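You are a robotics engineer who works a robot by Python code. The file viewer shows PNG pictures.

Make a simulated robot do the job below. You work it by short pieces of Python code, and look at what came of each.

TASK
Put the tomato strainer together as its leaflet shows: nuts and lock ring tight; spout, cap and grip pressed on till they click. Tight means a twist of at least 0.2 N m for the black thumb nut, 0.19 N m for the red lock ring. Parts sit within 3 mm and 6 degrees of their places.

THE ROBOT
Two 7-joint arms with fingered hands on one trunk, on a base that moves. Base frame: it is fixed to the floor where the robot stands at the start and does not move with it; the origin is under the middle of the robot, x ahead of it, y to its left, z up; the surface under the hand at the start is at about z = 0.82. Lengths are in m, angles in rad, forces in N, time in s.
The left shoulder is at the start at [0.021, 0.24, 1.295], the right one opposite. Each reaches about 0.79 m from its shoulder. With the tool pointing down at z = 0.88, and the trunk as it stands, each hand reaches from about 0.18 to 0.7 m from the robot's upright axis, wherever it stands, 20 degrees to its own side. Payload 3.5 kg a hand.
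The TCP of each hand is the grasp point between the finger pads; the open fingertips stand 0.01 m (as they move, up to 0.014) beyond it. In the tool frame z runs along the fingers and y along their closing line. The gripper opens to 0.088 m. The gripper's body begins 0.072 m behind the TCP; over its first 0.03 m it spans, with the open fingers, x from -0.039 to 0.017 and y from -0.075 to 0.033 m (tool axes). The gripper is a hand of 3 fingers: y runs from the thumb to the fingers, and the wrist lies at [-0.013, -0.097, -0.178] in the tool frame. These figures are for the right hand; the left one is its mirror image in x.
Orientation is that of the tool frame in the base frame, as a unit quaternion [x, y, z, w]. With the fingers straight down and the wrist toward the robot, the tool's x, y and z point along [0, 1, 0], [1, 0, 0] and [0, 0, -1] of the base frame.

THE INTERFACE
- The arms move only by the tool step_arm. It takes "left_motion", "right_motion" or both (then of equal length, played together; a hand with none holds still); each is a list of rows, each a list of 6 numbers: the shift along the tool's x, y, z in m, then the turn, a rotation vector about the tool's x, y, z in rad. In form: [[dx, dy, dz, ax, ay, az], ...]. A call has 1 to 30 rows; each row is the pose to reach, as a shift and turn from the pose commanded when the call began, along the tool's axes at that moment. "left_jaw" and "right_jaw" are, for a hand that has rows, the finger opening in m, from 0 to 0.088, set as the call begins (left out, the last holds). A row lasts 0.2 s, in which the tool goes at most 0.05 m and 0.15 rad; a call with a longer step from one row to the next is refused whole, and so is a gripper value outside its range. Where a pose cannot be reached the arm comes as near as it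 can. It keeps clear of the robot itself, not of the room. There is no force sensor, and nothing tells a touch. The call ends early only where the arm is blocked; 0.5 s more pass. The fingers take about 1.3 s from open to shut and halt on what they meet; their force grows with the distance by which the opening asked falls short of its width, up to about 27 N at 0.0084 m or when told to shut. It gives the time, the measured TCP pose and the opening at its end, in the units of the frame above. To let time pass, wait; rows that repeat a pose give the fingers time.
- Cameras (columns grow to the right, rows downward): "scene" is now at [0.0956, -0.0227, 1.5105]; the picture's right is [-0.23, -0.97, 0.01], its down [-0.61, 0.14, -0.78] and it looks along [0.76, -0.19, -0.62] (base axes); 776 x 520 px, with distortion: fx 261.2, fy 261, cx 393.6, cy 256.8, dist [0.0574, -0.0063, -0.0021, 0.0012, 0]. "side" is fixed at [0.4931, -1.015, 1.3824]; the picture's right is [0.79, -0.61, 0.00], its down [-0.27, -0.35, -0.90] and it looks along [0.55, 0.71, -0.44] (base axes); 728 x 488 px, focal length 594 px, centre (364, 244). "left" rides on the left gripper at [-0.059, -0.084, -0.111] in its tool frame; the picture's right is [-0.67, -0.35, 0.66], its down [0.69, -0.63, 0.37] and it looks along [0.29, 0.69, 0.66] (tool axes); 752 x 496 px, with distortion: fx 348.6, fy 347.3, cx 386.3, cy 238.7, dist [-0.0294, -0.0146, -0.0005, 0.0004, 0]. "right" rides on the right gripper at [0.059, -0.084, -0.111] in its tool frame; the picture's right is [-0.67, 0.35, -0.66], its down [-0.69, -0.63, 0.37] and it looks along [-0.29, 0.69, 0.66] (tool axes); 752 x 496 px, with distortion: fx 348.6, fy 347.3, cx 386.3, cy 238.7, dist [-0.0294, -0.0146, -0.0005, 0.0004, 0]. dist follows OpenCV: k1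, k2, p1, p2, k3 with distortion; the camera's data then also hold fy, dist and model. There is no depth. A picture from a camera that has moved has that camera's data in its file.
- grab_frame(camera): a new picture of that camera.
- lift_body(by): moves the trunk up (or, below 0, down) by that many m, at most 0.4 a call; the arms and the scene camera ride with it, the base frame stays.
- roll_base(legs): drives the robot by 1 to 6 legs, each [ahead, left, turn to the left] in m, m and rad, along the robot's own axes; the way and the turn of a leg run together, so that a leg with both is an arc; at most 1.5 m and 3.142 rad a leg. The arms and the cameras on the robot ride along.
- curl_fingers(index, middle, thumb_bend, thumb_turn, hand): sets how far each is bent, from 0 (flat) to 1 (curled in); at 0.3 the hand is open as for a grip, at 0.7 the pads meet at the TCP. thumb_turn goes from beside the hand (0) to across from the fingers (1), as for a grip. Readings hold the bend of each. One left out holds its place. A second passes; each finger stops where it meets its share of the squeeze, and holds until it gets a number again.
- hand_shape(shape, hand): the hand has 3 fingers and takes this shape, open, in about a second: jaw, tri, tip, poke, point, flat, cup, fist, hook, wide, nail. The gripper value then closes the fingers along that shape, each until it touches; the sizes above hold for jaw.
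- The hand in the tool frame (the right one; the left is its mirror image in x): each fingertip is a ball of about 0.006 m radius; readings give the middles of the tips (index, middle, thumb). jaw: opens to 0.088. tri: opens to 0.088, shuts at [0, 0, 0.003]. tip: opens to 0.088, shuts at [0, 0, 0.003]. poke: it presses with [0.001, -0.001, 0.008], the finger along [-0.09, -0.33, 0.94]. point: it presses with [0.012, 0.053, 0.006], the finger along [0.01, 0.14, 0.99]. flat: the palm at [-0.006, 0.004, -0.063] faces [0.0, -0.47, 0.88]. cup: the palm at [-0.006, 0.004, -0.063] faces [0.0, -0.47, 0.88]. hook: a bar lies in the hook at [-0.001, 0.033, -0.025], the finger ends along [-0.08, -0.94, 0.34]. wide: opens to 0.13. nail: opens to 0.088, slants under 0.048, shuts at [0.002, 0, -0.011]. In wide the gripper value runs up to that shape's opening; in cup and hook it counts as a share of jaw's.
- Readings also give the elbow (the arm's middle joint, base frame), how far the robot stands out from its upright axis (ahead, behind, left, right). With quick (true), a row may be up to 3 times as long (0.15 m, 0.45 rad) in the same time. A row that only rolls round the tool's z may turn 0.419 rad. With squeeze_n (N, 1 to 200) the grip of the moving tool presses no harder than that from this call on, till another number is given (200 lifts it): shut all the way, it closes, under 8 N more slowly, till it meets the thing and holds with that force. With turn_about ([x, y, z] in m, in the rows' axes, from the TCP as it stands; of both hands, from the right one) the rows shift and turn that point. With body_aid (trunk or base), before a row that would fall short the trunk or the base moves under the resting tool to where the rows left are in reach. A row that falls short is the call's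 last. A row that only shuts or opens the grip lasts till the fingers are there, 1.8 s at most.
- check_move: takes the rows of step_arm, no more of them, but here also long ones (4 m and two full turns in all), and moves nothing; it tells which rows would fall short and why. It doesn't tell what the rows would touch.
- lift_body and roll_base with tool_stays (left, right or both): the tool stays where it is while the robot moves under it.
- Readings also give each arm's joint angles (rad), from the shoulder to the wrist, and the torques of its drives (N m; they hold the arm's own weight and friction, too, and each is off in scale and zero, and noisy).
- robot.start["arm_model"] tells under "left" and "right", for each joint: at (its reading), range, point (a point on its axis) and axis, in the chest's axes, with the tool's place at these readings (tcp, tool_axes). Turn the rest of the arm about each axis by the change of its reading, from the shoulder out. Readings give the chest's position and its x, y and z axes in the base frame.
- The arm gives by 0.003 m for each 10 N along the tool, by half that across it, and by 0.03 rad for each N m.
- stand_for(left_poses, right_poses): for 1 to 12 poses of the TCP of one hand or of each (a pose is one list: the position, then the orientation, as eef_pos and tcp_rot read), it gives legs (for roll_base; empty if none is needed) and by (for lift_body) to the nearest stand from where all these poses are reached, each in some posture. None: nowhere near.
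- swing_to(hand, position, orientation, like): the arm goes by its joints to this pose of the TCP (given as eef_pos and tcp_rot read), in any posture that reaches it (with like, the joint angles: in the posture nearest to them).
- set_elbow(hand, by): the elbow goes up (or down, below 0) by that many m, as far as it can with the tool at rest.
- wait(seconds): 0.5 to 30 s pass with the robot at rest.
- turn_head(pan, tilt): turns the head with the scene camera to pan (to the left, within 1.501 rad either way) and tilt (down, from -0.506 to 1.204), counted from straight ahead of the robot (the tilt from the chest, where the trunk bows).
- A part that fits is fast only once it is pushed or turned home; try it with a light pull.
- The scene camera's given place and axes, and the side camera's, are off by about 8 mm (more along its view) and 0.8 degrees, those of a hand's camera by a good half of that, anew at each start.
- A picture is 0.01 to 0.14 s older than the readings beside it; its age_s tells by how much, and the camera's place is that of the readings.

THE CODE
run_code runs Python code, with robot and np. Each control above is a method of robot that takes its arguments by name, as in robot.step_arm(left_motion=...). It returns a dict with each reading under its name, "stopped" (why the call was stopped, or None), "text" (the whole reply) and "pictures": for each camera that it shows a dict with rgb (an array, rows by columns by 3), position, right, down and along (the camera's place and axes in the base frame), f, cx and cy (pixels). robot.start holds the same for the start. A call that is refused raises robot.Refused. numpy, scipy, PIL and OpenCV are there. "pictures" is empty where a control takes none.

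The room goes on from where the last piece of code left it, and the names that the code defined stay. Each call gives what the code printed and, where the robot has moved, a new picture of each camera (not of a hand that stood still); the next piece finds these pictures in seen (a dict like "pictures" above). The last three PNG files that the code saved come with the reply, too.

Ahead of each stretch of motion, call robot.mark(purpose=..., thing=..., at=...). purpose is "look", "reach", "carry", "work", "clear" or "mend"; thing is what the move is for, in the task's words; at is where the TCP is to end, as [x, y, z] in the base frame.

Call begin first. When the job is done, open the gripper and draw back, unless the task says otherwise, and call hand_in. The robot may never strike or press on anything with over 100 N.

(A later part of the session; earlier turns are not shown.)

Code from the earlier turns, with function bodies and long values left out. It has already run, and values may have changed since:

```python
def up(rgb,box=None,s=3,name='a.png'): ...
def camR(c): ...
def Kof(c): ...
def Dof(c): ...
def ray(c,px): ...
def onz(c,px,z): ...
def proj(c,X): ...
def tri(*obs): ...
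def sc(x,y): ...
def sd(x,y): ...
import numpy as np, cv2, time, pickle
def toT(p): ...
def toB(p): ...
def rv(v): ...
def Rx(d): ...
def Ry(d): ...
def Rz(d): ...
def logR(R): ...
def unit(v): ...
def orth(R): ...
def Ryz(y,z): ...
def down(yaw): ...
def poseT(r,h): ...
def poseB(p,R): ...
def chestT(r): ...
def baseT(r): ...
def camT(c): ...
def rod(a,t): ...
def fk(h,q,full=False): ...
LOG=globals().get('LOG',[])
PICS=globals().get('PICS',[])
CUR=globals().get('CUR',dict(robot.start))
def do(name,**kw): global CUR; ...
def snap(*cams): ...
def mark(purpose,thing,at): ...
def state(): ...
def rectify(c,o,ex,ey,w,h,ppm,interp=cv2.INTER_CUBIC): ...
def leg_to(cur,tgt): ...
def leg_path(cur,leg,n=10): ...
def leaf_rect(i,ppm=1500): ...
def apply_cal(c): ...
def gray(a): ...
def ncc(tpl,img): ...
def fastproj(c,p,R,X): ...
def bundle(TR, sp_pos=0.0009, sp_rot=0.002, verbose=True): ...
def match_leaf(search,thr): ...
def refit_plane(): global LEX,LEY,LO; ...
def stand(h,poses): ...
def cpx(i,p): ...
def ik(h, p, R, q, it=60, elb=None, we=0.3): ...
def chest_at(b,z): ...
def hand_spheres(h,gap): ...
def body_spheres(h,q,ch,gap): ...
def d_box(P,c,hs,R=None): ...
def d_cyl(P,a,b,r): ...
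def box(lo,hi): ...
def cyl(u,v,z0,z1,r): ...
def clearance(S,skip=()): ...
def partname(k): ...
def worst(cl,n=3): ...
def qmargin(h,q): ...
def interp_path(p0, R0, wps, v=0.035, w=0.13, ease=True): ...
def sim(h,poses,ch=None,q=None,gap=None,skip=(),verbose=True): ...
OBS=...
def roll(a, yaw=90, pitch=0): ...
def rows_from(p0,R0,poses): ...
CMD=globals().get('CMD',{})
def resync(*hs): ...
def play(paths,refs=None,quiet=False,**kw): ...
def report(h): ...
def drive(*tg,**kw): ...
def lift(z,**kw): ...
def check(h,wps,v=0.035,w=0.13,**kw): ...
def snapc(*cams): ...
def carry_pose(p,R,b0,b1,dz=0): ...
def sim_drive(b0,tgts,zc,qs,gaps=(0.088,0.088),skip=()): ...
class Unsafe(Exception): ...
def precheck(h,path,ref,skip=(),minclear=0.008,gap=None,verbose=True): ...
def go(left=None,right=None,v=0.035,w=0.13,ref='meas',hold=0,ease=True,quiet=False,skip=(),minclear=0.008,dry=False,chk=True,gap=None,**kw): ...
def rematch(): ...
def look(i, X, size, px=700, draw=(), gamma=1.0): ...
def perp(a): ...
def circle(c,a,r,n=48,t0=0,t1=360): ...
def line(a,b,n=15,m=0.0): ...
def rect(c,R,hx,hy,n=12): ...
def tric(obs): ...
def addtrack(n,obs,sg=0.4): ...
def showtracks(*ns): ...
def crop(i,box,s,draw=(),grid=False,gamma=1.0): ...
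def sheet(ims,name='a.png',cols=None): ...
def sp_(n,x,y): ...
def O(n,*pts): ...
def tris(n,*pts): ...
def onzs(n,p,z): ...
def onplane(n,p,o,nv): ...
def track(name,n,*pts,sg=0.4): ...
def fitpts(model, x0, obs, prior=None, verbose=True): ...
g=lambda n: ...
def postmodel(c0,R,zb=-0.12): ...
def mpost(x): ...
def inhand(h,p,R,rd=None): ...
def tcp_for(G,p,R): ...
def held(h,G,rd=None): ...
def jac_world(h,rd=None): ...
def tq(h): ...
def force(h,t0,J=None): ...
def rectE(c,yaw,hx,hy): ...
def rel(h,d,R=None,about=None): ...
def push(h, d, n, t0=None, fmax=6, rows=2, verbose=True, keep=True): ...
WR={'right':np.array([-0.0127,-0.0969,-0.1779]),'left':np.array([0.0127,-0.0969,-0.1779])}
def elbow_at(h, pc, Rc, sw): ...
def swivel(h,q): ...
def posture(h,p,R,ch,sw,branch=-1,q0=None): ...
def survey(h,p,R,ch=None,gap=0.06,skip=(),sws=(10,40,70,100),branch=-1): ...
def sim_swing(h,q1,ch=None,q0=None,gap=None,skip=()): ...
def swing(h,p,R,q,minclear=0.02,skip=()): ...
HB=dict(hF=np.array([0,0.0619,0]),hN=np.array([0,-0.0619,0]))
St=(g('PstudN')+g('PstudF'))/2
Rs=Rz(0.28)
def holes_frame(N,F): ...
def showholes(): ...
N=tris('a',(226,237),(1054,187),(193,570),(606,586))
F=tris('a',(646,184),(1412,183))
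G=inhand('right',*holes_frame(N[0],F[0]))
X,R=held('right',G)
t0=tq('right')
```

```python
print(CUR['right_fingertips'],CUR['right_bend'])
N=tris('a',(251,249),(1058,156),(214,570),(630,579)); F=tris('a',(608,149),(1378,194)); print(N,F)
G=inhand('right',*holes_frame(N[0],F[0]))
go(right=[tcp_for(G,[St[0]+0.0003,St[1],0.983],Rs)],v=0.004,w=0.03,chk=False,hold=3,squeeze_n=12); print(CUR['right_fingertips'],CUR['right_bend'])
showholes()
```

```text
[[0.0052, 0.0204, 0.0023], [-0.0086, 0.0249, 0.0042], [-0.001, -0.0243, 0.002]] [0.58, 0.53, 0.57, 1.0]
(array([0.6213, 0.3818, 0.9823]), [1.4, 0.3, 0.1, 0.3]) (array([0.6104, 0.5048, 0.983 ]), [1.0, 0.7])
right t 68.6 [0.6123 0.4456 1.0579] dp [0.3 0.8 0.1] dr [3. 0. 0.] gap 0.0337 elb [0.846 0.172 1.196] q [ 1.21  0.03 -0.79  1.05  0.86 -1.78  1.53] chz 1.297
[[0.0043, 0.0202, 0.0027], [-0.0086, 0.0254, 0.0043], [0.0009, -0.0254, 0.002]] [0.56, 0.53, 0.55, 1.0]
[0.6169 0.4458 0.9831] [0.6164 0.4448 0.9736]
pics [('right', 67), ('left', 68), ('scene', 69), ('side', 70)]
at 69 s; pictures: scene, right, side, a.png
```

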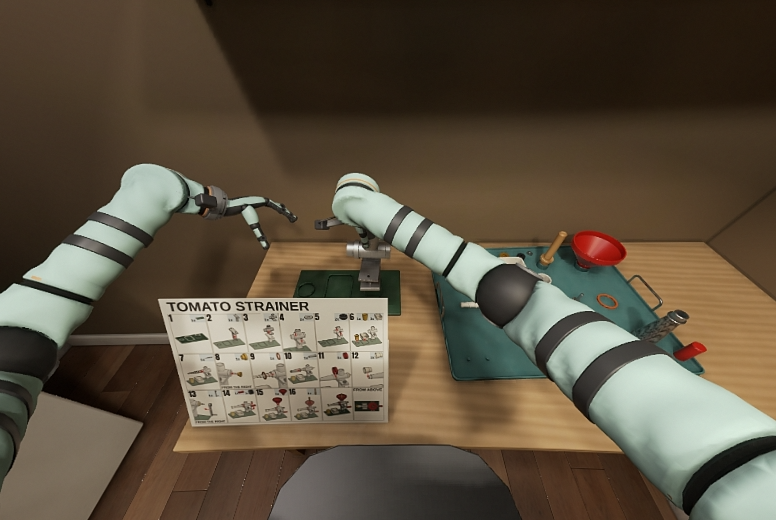

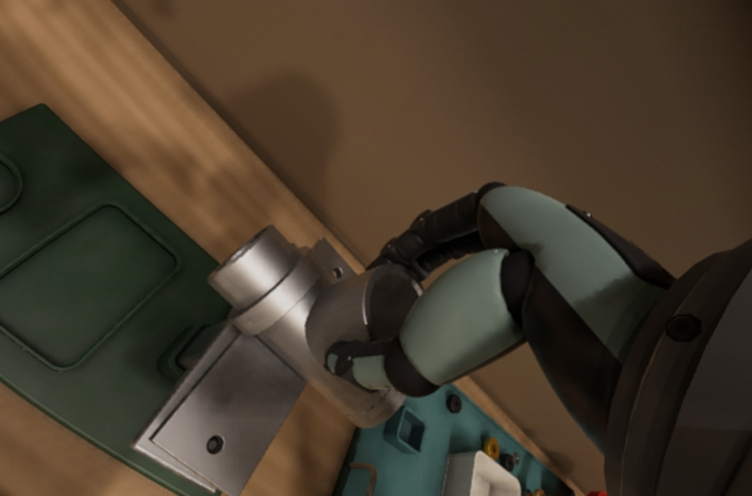

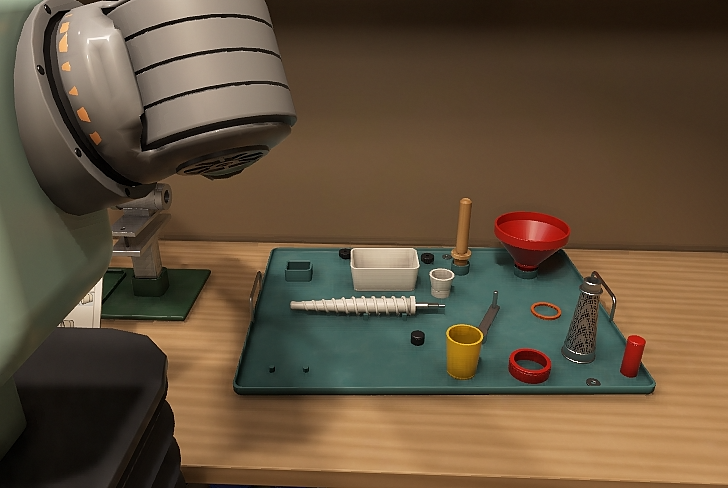

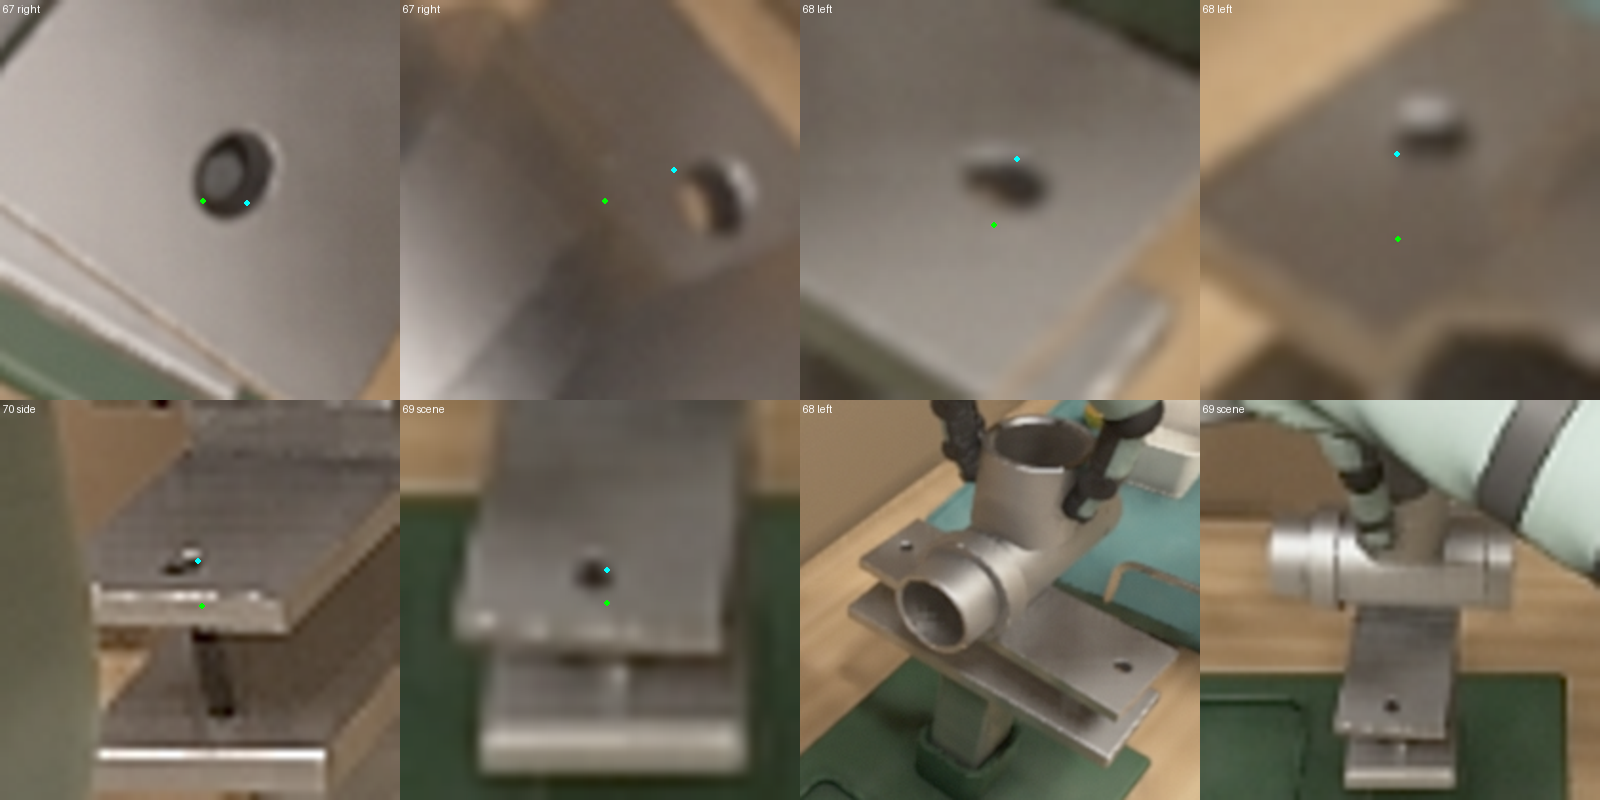

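```python
def trackpx(ca,u,cb,hw=9,s=14):
    x,y=int(round(u[0])),int(round(u[1])); A=gray(ca['rgb']);B=gray(cb['rgb'])
    x0,y0=max(x-hw-s,0),max(y-hw-s,0)
    q,v=ncc(A[y-hw:y+hw+1,x-hw:x+hw+1],B[y0:y+hw+s+1,x0:x+hw+s+1])
    return (None,0) if q is None else (q+[x0+hw,y0+hw]+(np.array(u)-[x,y]),v)
uN=sp_('a',236,174)[1]; uF=sp_('a',717,197)[1]; print(uN,uF)
N=tris('a',(236,174),(1005,178),(183,561),(594,571)); F=tris('a',(717,197),(1430,125)); print(N,F)
for k in range(3):
    do('wait',seconds=0.6); c,=snapc('right'); print(trackpx(PICS[67],uN,c),trackpx(PICS[67],uF,c),CUR['right_fingertips'])
```

```text
[215.165 444.145] [337.3625 272.1625]
(array([0.6145, 0.3844, 0.9826]), [2.9, 0.9, 0.3, 0.1]) (array([0.6213, 0.5077, 0.9842]), [0.5, 0.4])
pics [('right', 71)]
(array([213.0105, 442.8529]), np.float32(0.9552278)) (array([336.5263, 270.9284]), np.float32(0.96090597)) [[0.0043, 0.0202, 0.0027], [-0.0087, 0.0235, 0.0041], [0.0009, -0.0254, 0.002]]
pics [('right', 72)]
(array([213.0553, 442.8912]), np.float32(0.9591781)) (array([336.5448, 270.9287]), np.float32(0.9585974)) [[0.0043, 0.0202, 0.0027], [-0.0087, 0.0235, 0.0041], [0.0009, -0.0254, 0.002]]
pics [('right', 73)]
(array([213.4608, 443.2411]), np.float32(0.95869464)) (array([336.7091, 270.9904]), np.float32(0.94500244)) [[0.0043, 0.0202, 0.0027], [-0.0087, 0.0235, 0.0041], [0.0009, -0.0254, 0.002]]
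at 70 s; pictures: scene, side
```

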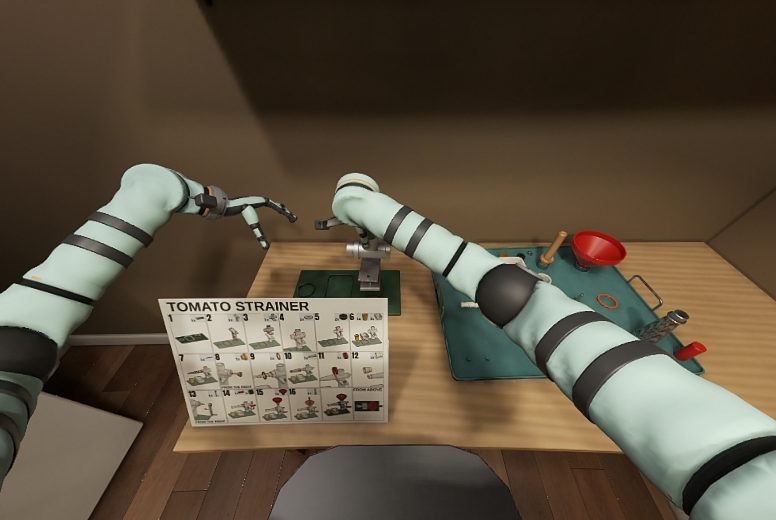

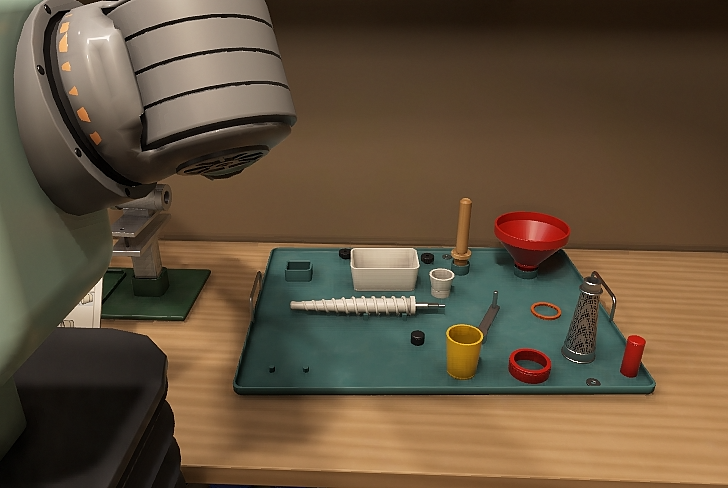

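```python
vN=sp_('a',1005,178)[1]; vF=sp_('a',1430,125)[1]
def holes_now():
    c,c2=snapc('right','left'); out=[]
    for u,v in((uN,vN),(uF,vF)):
        a,s1=trackpx(PICS[67],u,c); b,s2=trackpx(PICS[68],v,c2,hw=7)
        X,e=tri((c,a),(c2,b)); out.append(X); print(X,np.round(e,1).tolist(),s1,s2)
    return out
SN,SF=g('PstudN'),g('PstudF')
n_,f_=holes_now()
for it in range(2):
    G=inhand('right',*holes_frame(n_,f_))
    go(right=[tcp_for(G,[St[0]+0.0002,St[1],0.9822],Rs)],v=0.004,w=0.03,chk=False,hold=1)
    n_,f_=holes_now(); e=max(np.linalg.norm((n_-SN)[:2]),np.linalg.norm((f_-SF)[:2])); print('err',(n_-SN)*1e3,(f_-SF)*1e3)
    if e<0.0012: break
if e<0.0012:
    t0=tq('right'); ok=push('right',[0,0,-0.009],3,t0,fmax=3,keep=False); print(CUR['right_fingertips'])
G=inhand('right',*holes_frame(n_,f_)) if e>=0.0012 else G
showholes()
```

```text
pics [('right', 74), ('left', 75)]
[0.6143 0.3849 0.9812] [[-0.9, 1.6], [-0.8, -0.4]] 0.9586862 0.96951306
[0.62   0.5074 0.9852] [[-0.3, 0.2], [-0.1, -0.2]] 0.9444534 0.9639956
right t 71.1 [0.6112 0.4432 1.0565] dp [-0.5 -0.9 -0.3] dr [-1. -2. -6.] gap 0.0337 elb [0.848 0.177 1.196] q [ 1.21  0.05 -0.82  1.07  0.88 -1.74  1.49] chz 1.297
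pics [('right', 76), ('left', 77)]
[0.6163 0.383  0.9811] [[-0.0, 0.1], [-0.0, -0.0]] 0.83315337 0.9546667
[0.6152 0.5066 0.9823] [[0.8, -0.6], [0.3, 0.6]] 0.92241883 0.9495666
err [-0.4863 -0.1456  7.4866] [-0.8328  0.0778  8.846 ]
0 moved [-0.3  0.9 -2.4] F [-0.9  0.5 -1.3] gap 0.0337
1 moved [-0.5  1.  -6.3] F [-0.5 -0.4 -0.7] gap 0.0337
2 moved [ 0.7  0.6 -8.9] F [-0.2  0.1 -1. ] gap 0.0336
[[0.005, 0.0212, 0.0021], [-0.0085, 0.0253, 0.0031], [0.0003, -0.0248, 0.0024]]
[0.6168 0.4444 0.973 ] [0.6164 0.4448 0.9736]
pics [('right', 78), ('left', 79), ('scene', 80), ('side', 81)]
at 73 s; pictures: scene, right, side, a.png
```

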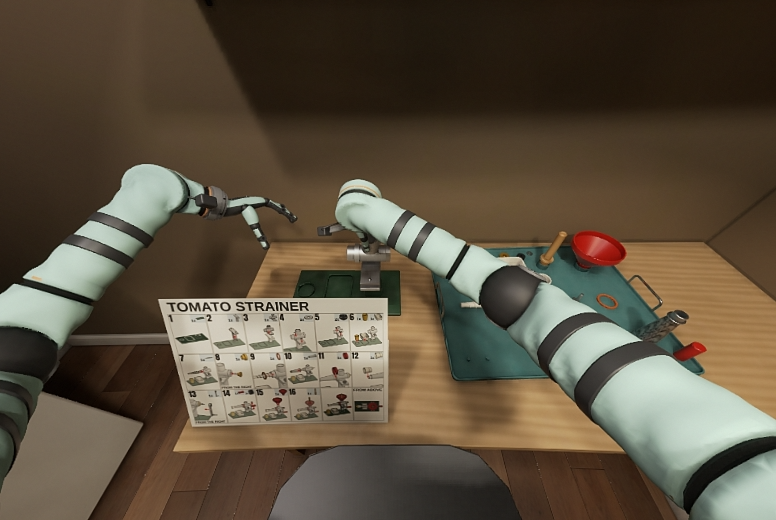

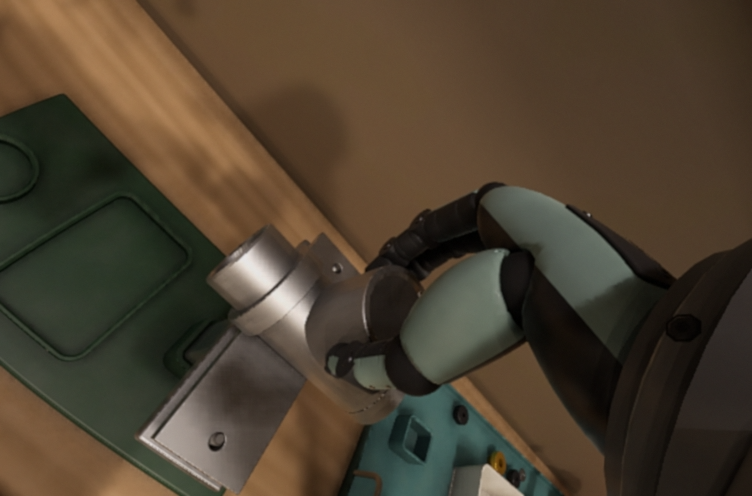

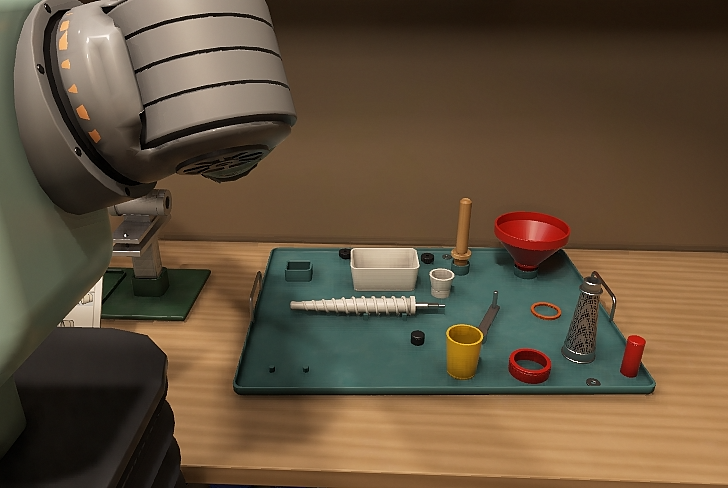

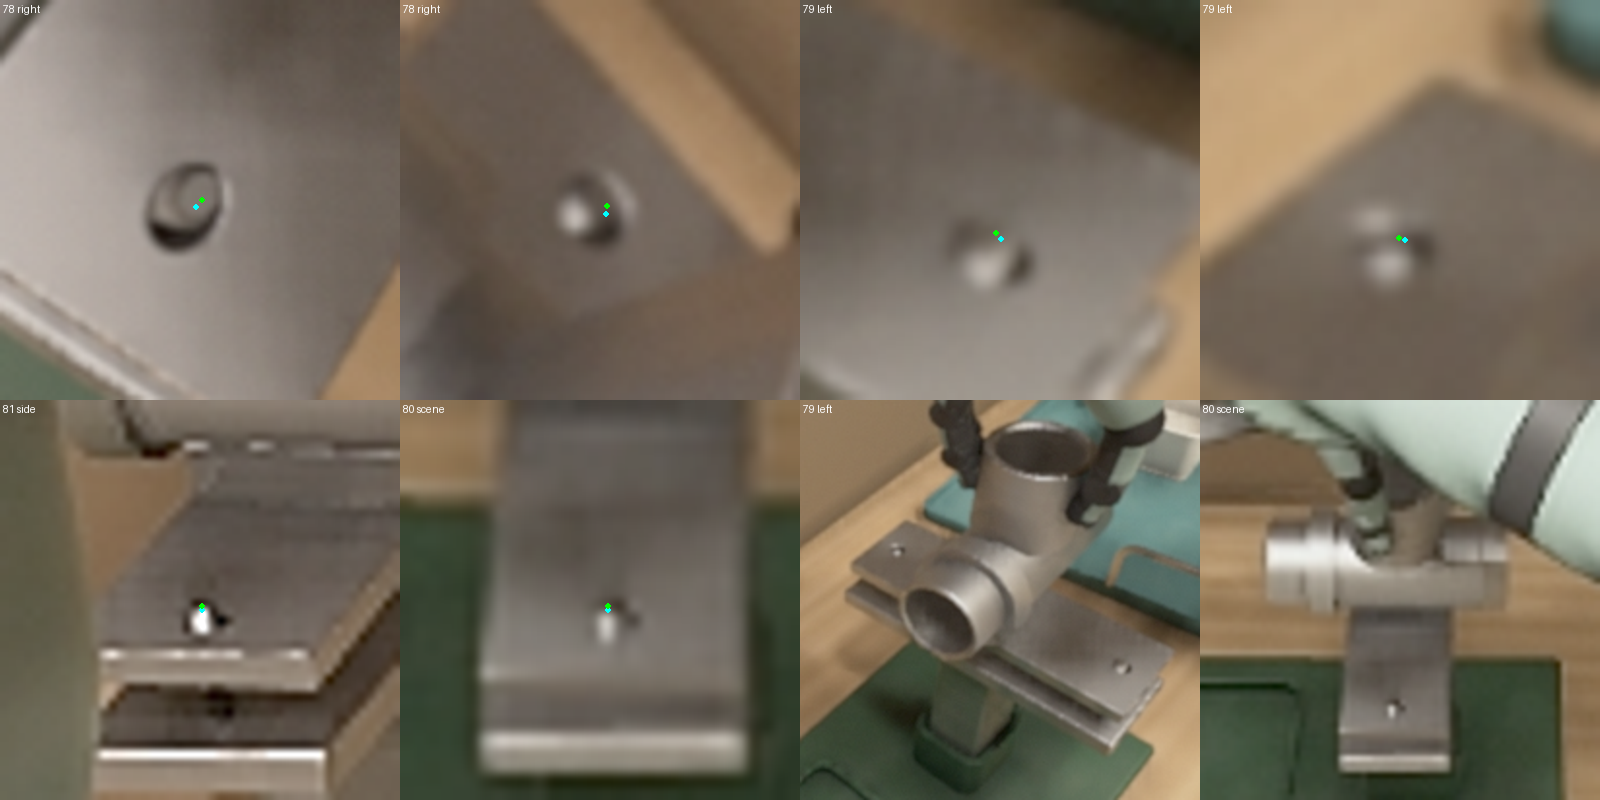

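```python
ok=push('right',[0,0,-0.013],1,t0,fmax=5,keep=False,rows=3)
if ok: ok=push('right',[0,0,-0.009],3,t0,fmax=7,keep=False)
print(held('right',G)[0])
c,=snapc('left')
sheet([look(c,[0.616,0.445,0.98],0.2,700,gamma=0.7)])
```

```text
0 moved [  0.4   0.2 -13. ] F [ 0.6 -1.3 -0.7] gap 0.033
0 moved [ 0.4 -0.7 -1.8] F [ 1.8 -1.4 -6.2] gap 0.0328
1 moved [ 0.5 -0.4 -1.6] F [  1.1  -1.1 -11. ] gap 0.0332
[0.6179 0.4444 0.9584]
pics [('left', 82)]
at 76 s; pictures: scene, right, side, a.png
```

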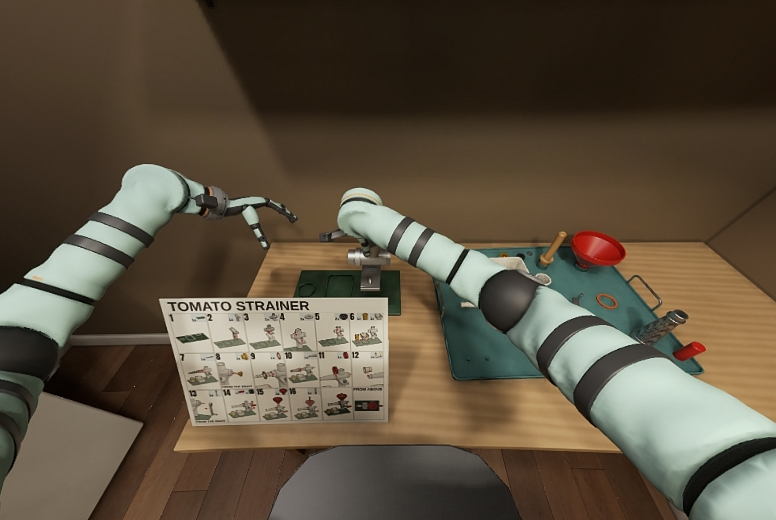

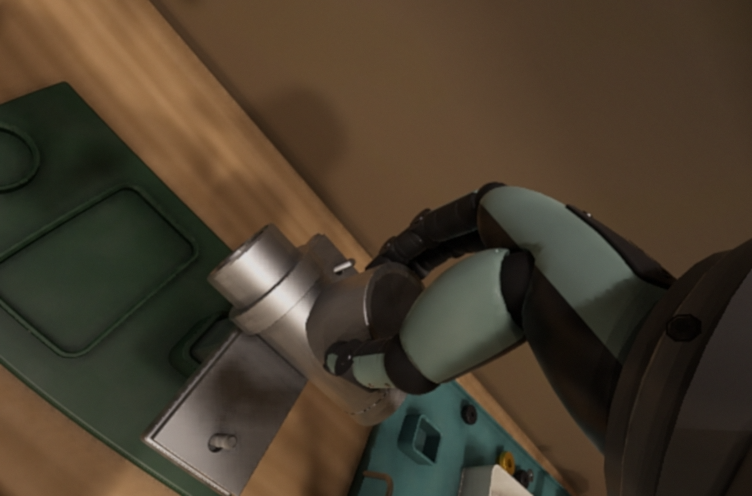

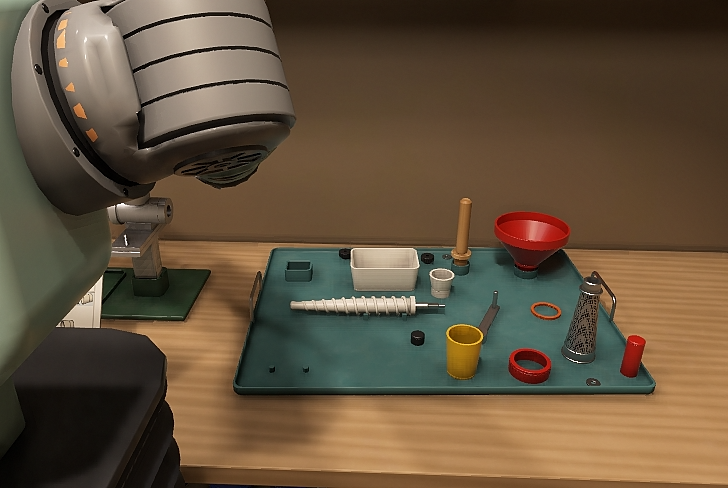

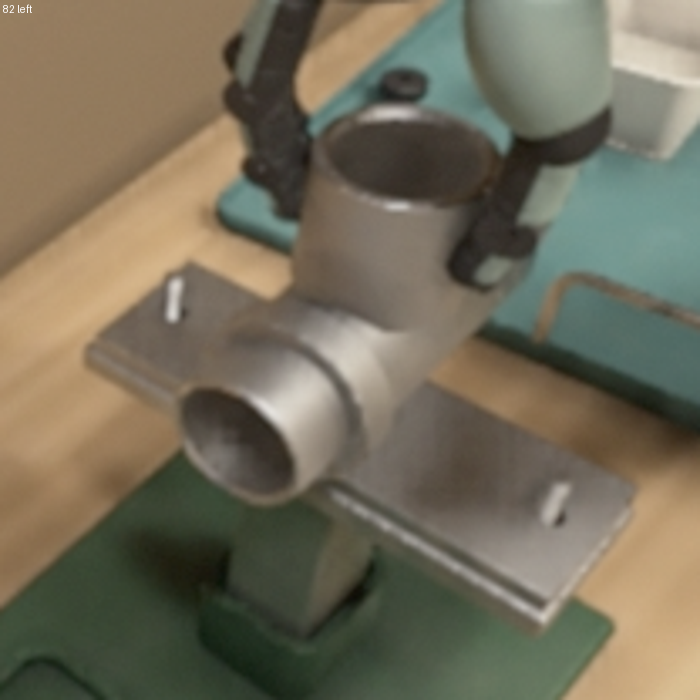

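```python
mark('clear','housing',CMD['right'][0]+[0,0,0.06])
go(right=[rel('right',[0,0,0.003])],ref='cmd',chk=False,right_jaw=0.07,hold=3,quiet=True)
go(right=[rel('right',[0,0,0.055])],ref='cmd',v=0.03)
c,c2,c3,c4=snapc('right','left','scene','side')
X=[0.616,0.445,0.99]
sheet([look(c,X,0.2,900,gamma=0.7),look(c2,X,0.2,900,gamma=0.7)])
sheet([look(i,X,0.2,600,gamma=0.7) for i in(c3,c4)],'b.png')
```

```text
right n 2 err 0.0000 margin j2 0.45 | q [ 1.24  0.05 -0.77  1.09  0.92 -1.81  1.49] elb [0.846 0.182 1.206] | postP/thumb 75 leaflet/fore 96 postS/finger 110 wall/finger 180
right t 77.9 [0.6116 0.4419 1.0872] dp [-0.2 -2.2  0.4] dr [-3. -1. -4.] gap 0.0694 elb [0.846 0.18  1.202] q [ 1.23  0.05 -0.76  1.11  0.92 -1.84  1.5 ] chz 1.296
pics [('right', 83), ('left', 84), ('scene', 85), ('side', 86)]
at 78 s; pictures: scene, right, side, a.png, b.png
```

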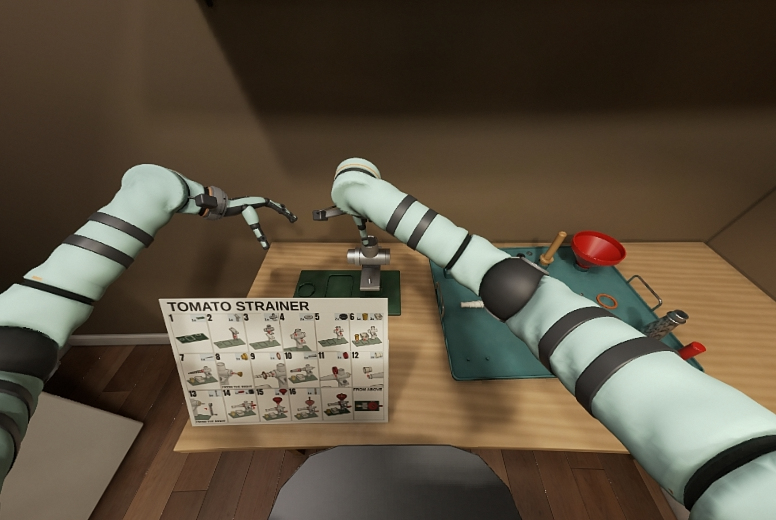

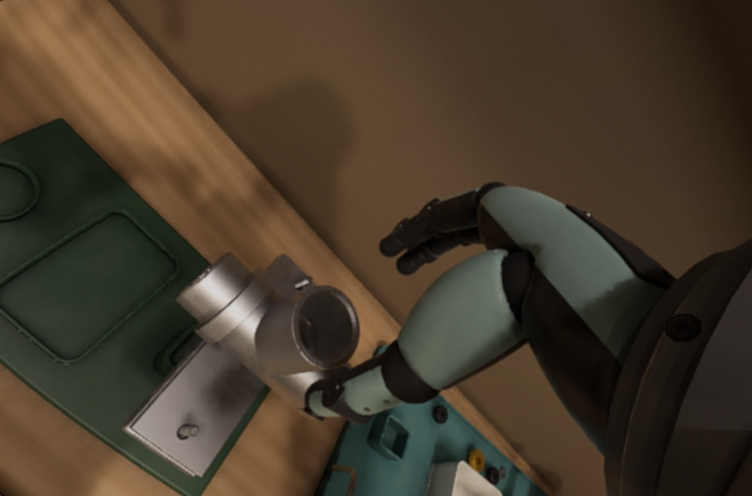

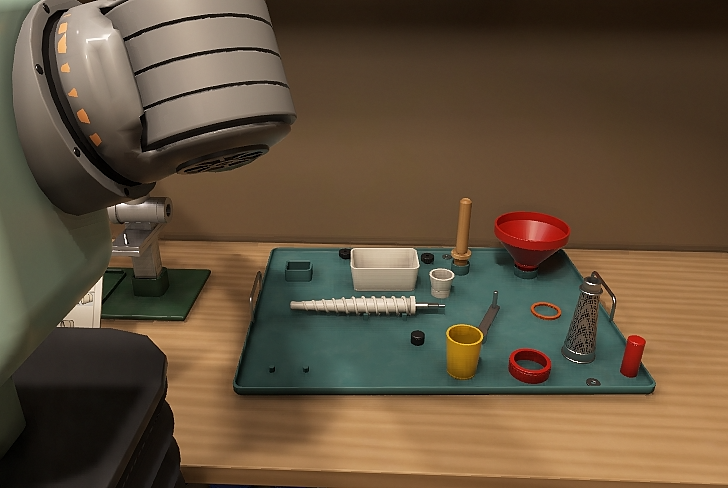

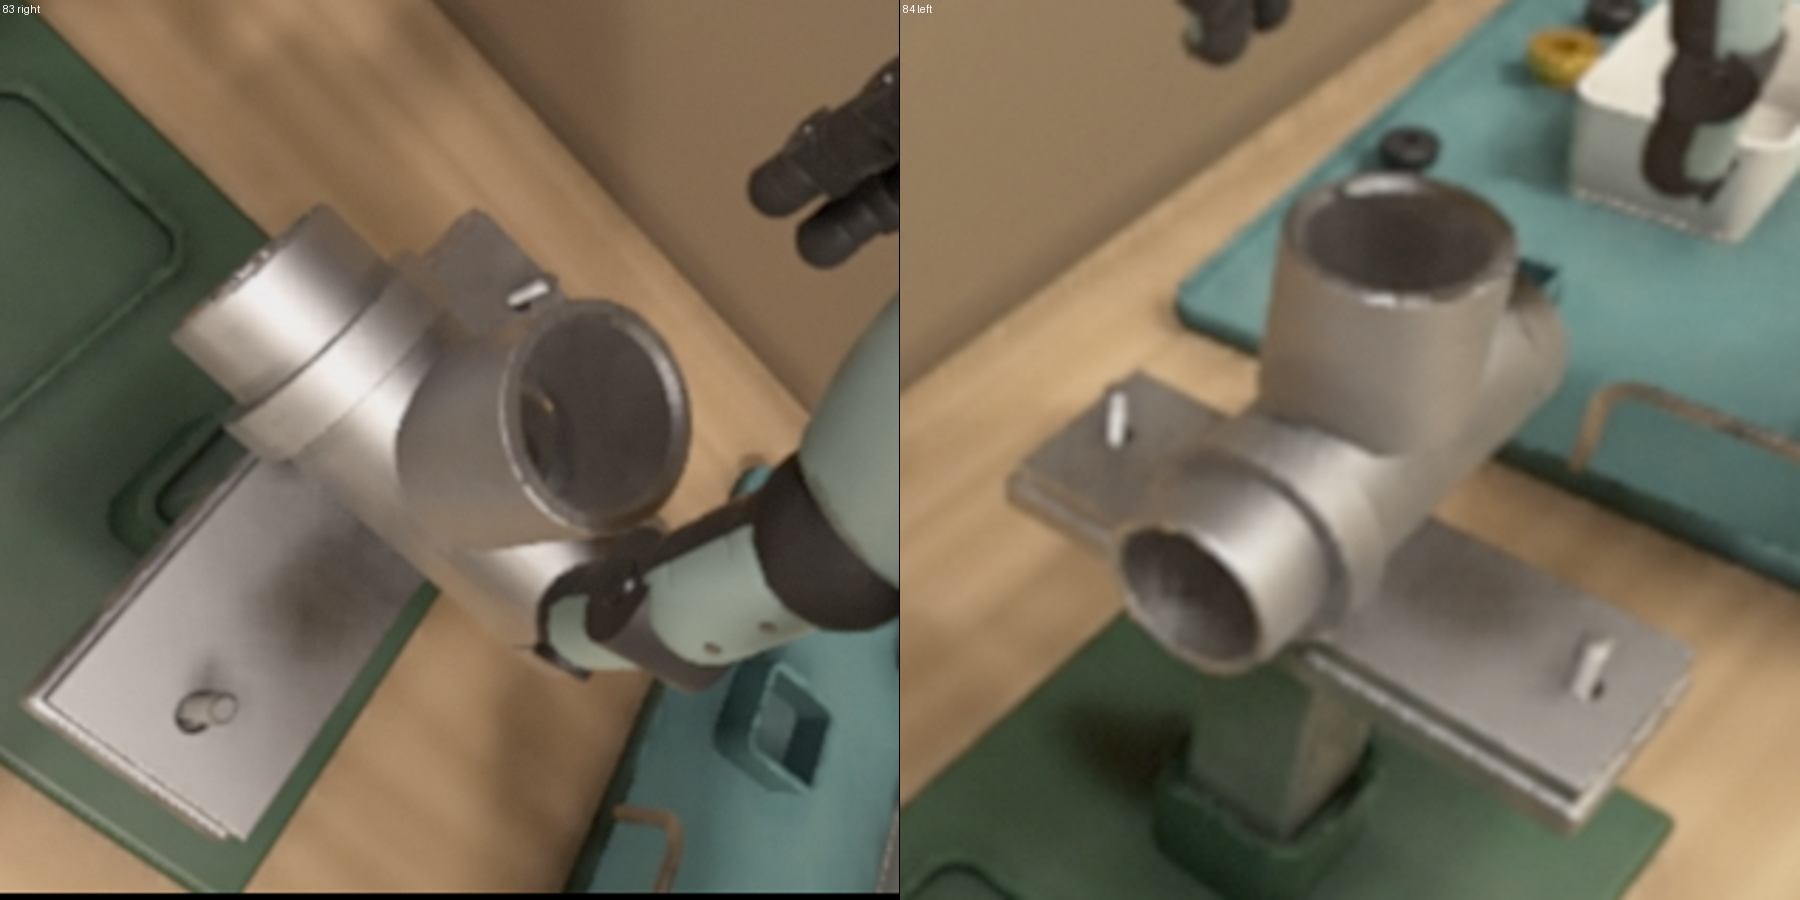

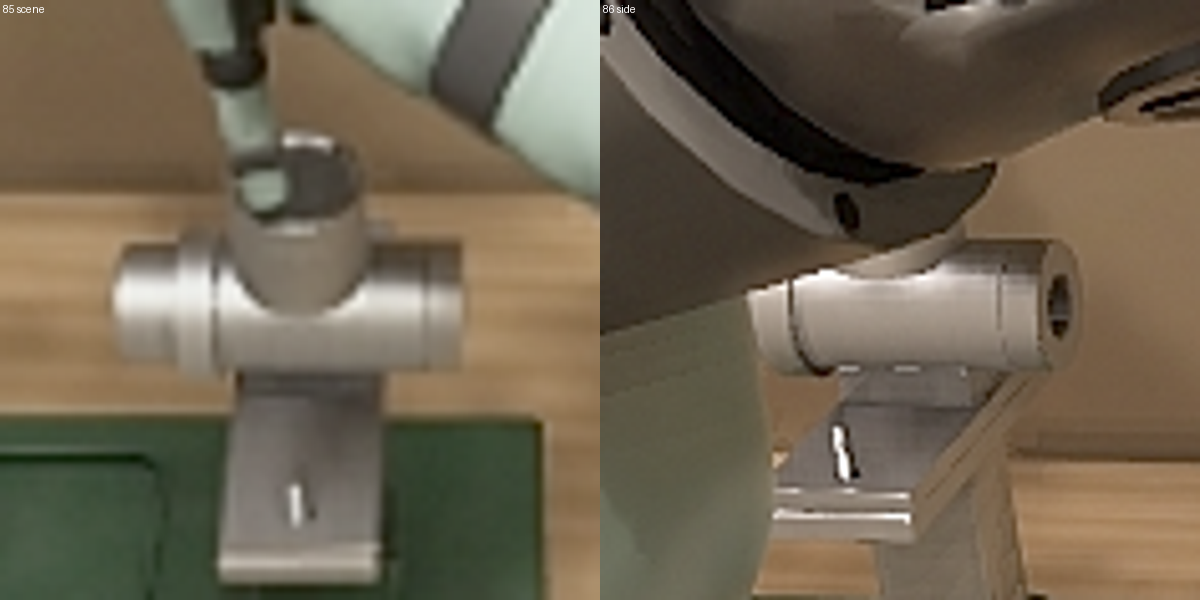

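```python
def circ(c,a,r,n=120): X=circle(c,a,r,n); return np.r_[X,X[:1]]
def silh(a,b,ra,rb,side):
    a=np.array(a,float);b=np.array(b,float)
    def f(c):
        u=unit(b-a); w=c['position']-a; w=w-u*(w@u); d=np.linalg.norm(w); w/=d; n=np.cross(u,w)*side
        out=[]
        for t in np.linspace(0,1,8):
            r=ra*(1-t)+rb*t; s=r/d; out.append(a*(1-t)+b*t+r*(s*w+np.sqrt(1-s*s)*n))
        return np.array(out)
    return f
def both(a,b,ra,rb):
    f1,f2=silh(a,b,ra,rb,1),silh(a,b,ra,rb,-1)
    return lambda c: np.r_[f1(c),f2(c)[::-1]]
EU=np.array([1.,0,0]);EV=np.array([0,1.,0]);EZ=np.array([0,0,1.])
def mbody(x):
    V,z,um,ri,ro,uc,rc,uc2,rt,ur,un,zn,rn,rh=x; P=lambda u:np.array([u,V,z])
    return dict(mi=circ(P(um),EU,ri),mo=circ(P(um),EU,ro),sp=both(P(um-.005),P(uc+.005),ro,ro),c1=circ(P(uc),EU,rc),c0=circ(P(uc),EU,ro),c2=circ(P(uc2),EU,rc),cs=both(P(uc-.005),P(uc2+.005),rc,rc),
      tb=both(P(uc2-.005),P(ur+.005),rt,rt),re=circ(P(ur),EU,rt),rh=circ(P(ur),EU,rh),nk=circ([un,V,zn],EZ,rn))
o=[('mi',k) for k in O('a',(1168,531),(1122,566),(1150,630),(1222,661),(1259,625),(1225,555))]+[('mo',k) for k in O('a',(1113,560),(1135,632),(1222,673),(232,268),(196,310),(290,222))+O('b',(114,300))]
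o+=[('sp',k) for k in O('a',(205,377),(355,228),(1150,495))+O('b',(145,243),(145,362))]+[('c0',k) for k in O('a',(320,347),(1330,560),(1270,480))]+[('cs',k) for k in O('a',(252,450))+O('b',(195,375),(195,232))]
o+=[('c1',k) for k in O('a',(224,428),(1357,570),(1290,475))]+[('c2',k) for k in O('a',(280,461),(360,395),(1381,560))+O('b',(213,320),(792,330))]
o+=[('tb',k) for k in O('a',(400,562),(480,627),(1480,478))+O('b',(400,243),(400,372),(1010,240),(1010,367))]+[('re',k) for k in O('b',(464,310),(1081,305),(1039,305))+O('a',(1566,360))]
o+=[('rh',k) for k in O('b',(1049,305),(1071,305),(1060,274),(1060,337))]+[('nk',k) for k in O('a',(502,400),(590,299),(691,420),(600,537),(520,490),(1283,235),(1395,172),(1517,245),(1395,305))]
xb=fitpts(mbody,[0.445,0.99,0.56,0.017,0.02,0.58,0.025,0.59,0.022,0.67,0.617,1.045,0.021,0.009],o)
print(dict(zip('V,z,um,ri,ro,uc,rc,uc2,rt,ur,un,zn,rn,rh'.split(','),np.round(xb,4))))
print(tris('a',(224,708),(1601,643)),tris('b',(294,483),(836,426)),tris('a',(546,284),(1119,392)))
print(tris('a',(47,697),(1579,791)), tris('a',(474,208),(1016,470)))
```

```text
fit [0.4447 0.99   0.5563 0.0174 0.0204 0.5767 0.0252 0.5878 0.0227 0.6684 0.6169 1.0464 0.0219 0.0104] sd [0.2  0.3  0.17 0.31 0.18 0.29 0.23 0.25 0.24 0.41 0.25 0.39 0.12 0.46] res [-0.6  0.1 -0.6  2.   0.9 -1.7  0.7 -1.8  1.7 -0.5  0.7  0.5 -0.3  0.6 -0.5  1.8 -0.1 -0.4  0.9  0.8 -0.8 -0.1 -0.6 -0.5 -0.8 -0.  -0.6 -0.8  0.6  2.2 -0.6
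 -0.7  1.   0.4  0.3 -0.9 -0.1 -0.9 -1.1  0.4 -0.6 -1.   2.6 -0.2  0.  -0.1  0.1 -0.6 -0.  -0.5  0.2  1.3  0.8  1.4 -2.1 -0.6]
{'V': np.float64(0.4447), 'z': np.float64(0.99), 'um': np.float64(0.5563), 'ri': np.float64(0.0174), 'ro': np.float64(0.0204), 'uc': np.float64(0.5767), 'rc': np.float64(0.0252), 'uc2': np.float64(0.5878), 'rt': np.float64(0.0227), 'ur': np.float64(0.6684), 'un': np.float64(0.6169), 'zn': np.float64(1.0464), 'rn': np.float64(0.0219), 'rh': np.float64(0.0104)}
(array([0.6161, 0.3844, 0.971 ]), [0.1, 0.1]) (array([0.616 , 0.3819, 0.9741]), [0.0, 0.0]) (array([0.6158, 0.5071, 0.972 ]), [1.2, 0.8])
(array([0.5915, 0.3714, 0.9556]), [1.3, 0.8]) (array([0.5895, 0.5185, 0.9562]), [1.3, 1.0])
at 78 s; pictures: none, as the robot has not moved
```

```python
AX=np.array([0,0.4447,0.990]); P_=lambda u:AX+[u,0,0]
SN=np.array([0.6161,0.3835,0.973]); SF=np.array([0.616,0.507,0.973])
OBS['postP']=box([0.59,0.368,0.941],[0.642,0.523,0.9556]); OBS['hTube']=('c',P_(0.556),P_(0.6684),0.023); OBS['hCollar']=('c',P_(0.5767),P_(0.588),0.0255); OBS['hNeck']=cyl(0.617,0.4447,0.99,1.0464,0.022)
OBS['tray']=box([0.8,0.195,0.82],[1.42,0.64,0.827])
lib12=r'''
def vlim(hd): return -0.122-0.068*min(abs(np.sin(np.radians(2*hd)))/0.866,1.12)
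_HS={}
def geo_eval(h,p,R,ch,sw,gap,skip,handcl=None):
    c,C=ch; pc=C.T@(p-c); Rc=C.T@R; s=np.array([0.043,0.24 if h=='left' else -0.24,0.002]); w=pc+Rc@WR[h]; d=np.linalg.norm(w-s)
    if d>0.565 or d<0.25: return None
    e=elbow_at(h,pc,Rc,sw); f=unit(w-e); bend=np.degrees(np.arccos(f@(Rc@[0,0.6018,0.7986])))
    if bend>108 or bend<22: return None
    ua=unit(e-s); side=ua[1]*(1 if h=='left' else -1)
    if side<-0.25: return None
    A=np.array([np.r_[s*(1-t)+e*t,0.06] for t in(0.4,0.7,1)]+[np.r_[e*(1-t)+w*t,0.046] for t in np.linspace(0.15,0.9,6)]); A[:,:3]=A[:,:3]@C.T+c
    cl=min(v[0] for v in clearance(A,skip).values())
    return cl,d,bend
def hand_clear(h,p,R,gap,skip=()):
    S=hand_spheres(h,gap); S[:,:3]=S[:,:3]@R.T+p; return clearance(S,skip)
def search(h,poses,heads,Us,zs,sws=(30,55,80,105),gap=0.03,skip=(),top=6):
    out=[]
    for hd in heads:
        for U in Us:
            for z in zs:
                ch=chest_at([U,vlim(hd),hd],z); sc=9; info=[]
                for p,R in poses:
                    best=None
                    for sw in sws:
                        r=geo_eval(h,np.array(p,float),R,ch,sw,gap,skip)
                        if r is None: continue
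                        m=min(r[0]/0.06,(0.575-r[1])/0.05,(r[1]-0.24)/0.06,(114-r[2])/18,(r[2]-15)/18)-abs(sw-55)/500
                        if best is None or m>best[0]: best=(m,sw,round(r[0],3),round(r[1],3),round(r[2]))
                    if best is None: sc=-9;break
                    sc=min(sc,best[0]); info.append(best[1:])
                if sc>-9: out.append((round(sc,2),hd,round(U,2),z,info))
    out.sort(key=lambda a:-a[0]); seen_=set()
    for o in out:
        if o[1] not in seen_: seen_.add(o[1]); print('  ',str(o).replace('np.float64',''))
    return out
'''
open('lib12.py','w').write(lib12); exec(lib12)
sheet([look(i,[1.06,0.595,0.835],0.3,640,gamma=0.7) for i in(83,55,47)]+[look(i,[1.13,0.595,0.835],0.16,640,gamma=0.7) for i in(1,51,45)],cols=3)
for h in('right','left'):
  for nm,p,sk in(('washF',[1.16,0.61,0.835],('tray','table')),('nut2',[1.12,0.592,0.84],('nut2','tray','table')),('nut1',[0.956,0.60,0.84],('nut1','tray','table')),('washN',[1.336,0.225,0.835],('tray','table'))):
    print(h,nm,[(y,round(min(v[0] for v in hand_clear(h,np.array(p),down(y),0.03,sk).values())*1e3)) for y in range(-15,211,15)])
```

```text
right washF [(-15, -37), (0, -15), (15, 2), (30, 2), (45, 1), (60, -10), (75, -26), (90, -42), (105, -44), (120, -30), (135, -14), (150, 2), (165, 5), (180, 1), (195, -23), (210, -45)]
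right nut2 [(-15, -19), (0, 3), (15, 8), (30, 12), (45, 7), (60, 5), (75, 8), (90, 2), (105, -16), (120, -33), (135, -39), (150, -36), (165, -19), (180, -7), (195, -5), (210, -27)]
right nut1 [(-15, -27), (0, -5), (15, 21), (30, 40), (45, 32), (60, 24), (75, 17), (90, 11), (105, 8), (120, 10), (135, 14), (150, 20), (165, 27), (180, 12), (195, -13), (210, -35)]
right washN [(-15, 12), (0, 6), (15, 5), (30, 6), (45, 3), (60, -1), (75, -5), (90, -3), (105, -5), (120, -5), (135, 0), (150, 9), (165, 10), (180, 6), (195, 3), (210, -6)]
left washF [(-15, -23), (0, 2), (15, 2), (30, 2), (45, 4), (60, 9), (75, -5), (90, -20), (105, -36), (120, -44), (135, -35), (150, -19), (165, -4), (180, -15), (195, -37), (210, -53)]
left nut2 [(-15, -5), (0, 7), (15, 8), (30, 12), (45, 7), (60, 5), (75, 8), (90, 14), (105, 0), (120, -13), (135, -27), (150, -39), (165, -39), (180, -25), (195, -19), (210, -35)]
left nut1 [(-15, -13), (0, 12), (15, 37), (30, 39), (45, 32), (60, 24), (75, 17), (90, 11), (105, 8), (120, 10), (135, 14), (150, 20), (165, 21), (180, -5), (195, -27), (210, -43)]
left washN [(-15, 0), (0, 4), (15, 6), (30, 6), (45, 3), (60, -4), (75, -6), (90, -2), (105, -5), (120, -3), (135, 4), (150, 13), (165, 18), (180, 11), (195, 6), (210, 5)]
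at 78 s; pictures: a.png
```

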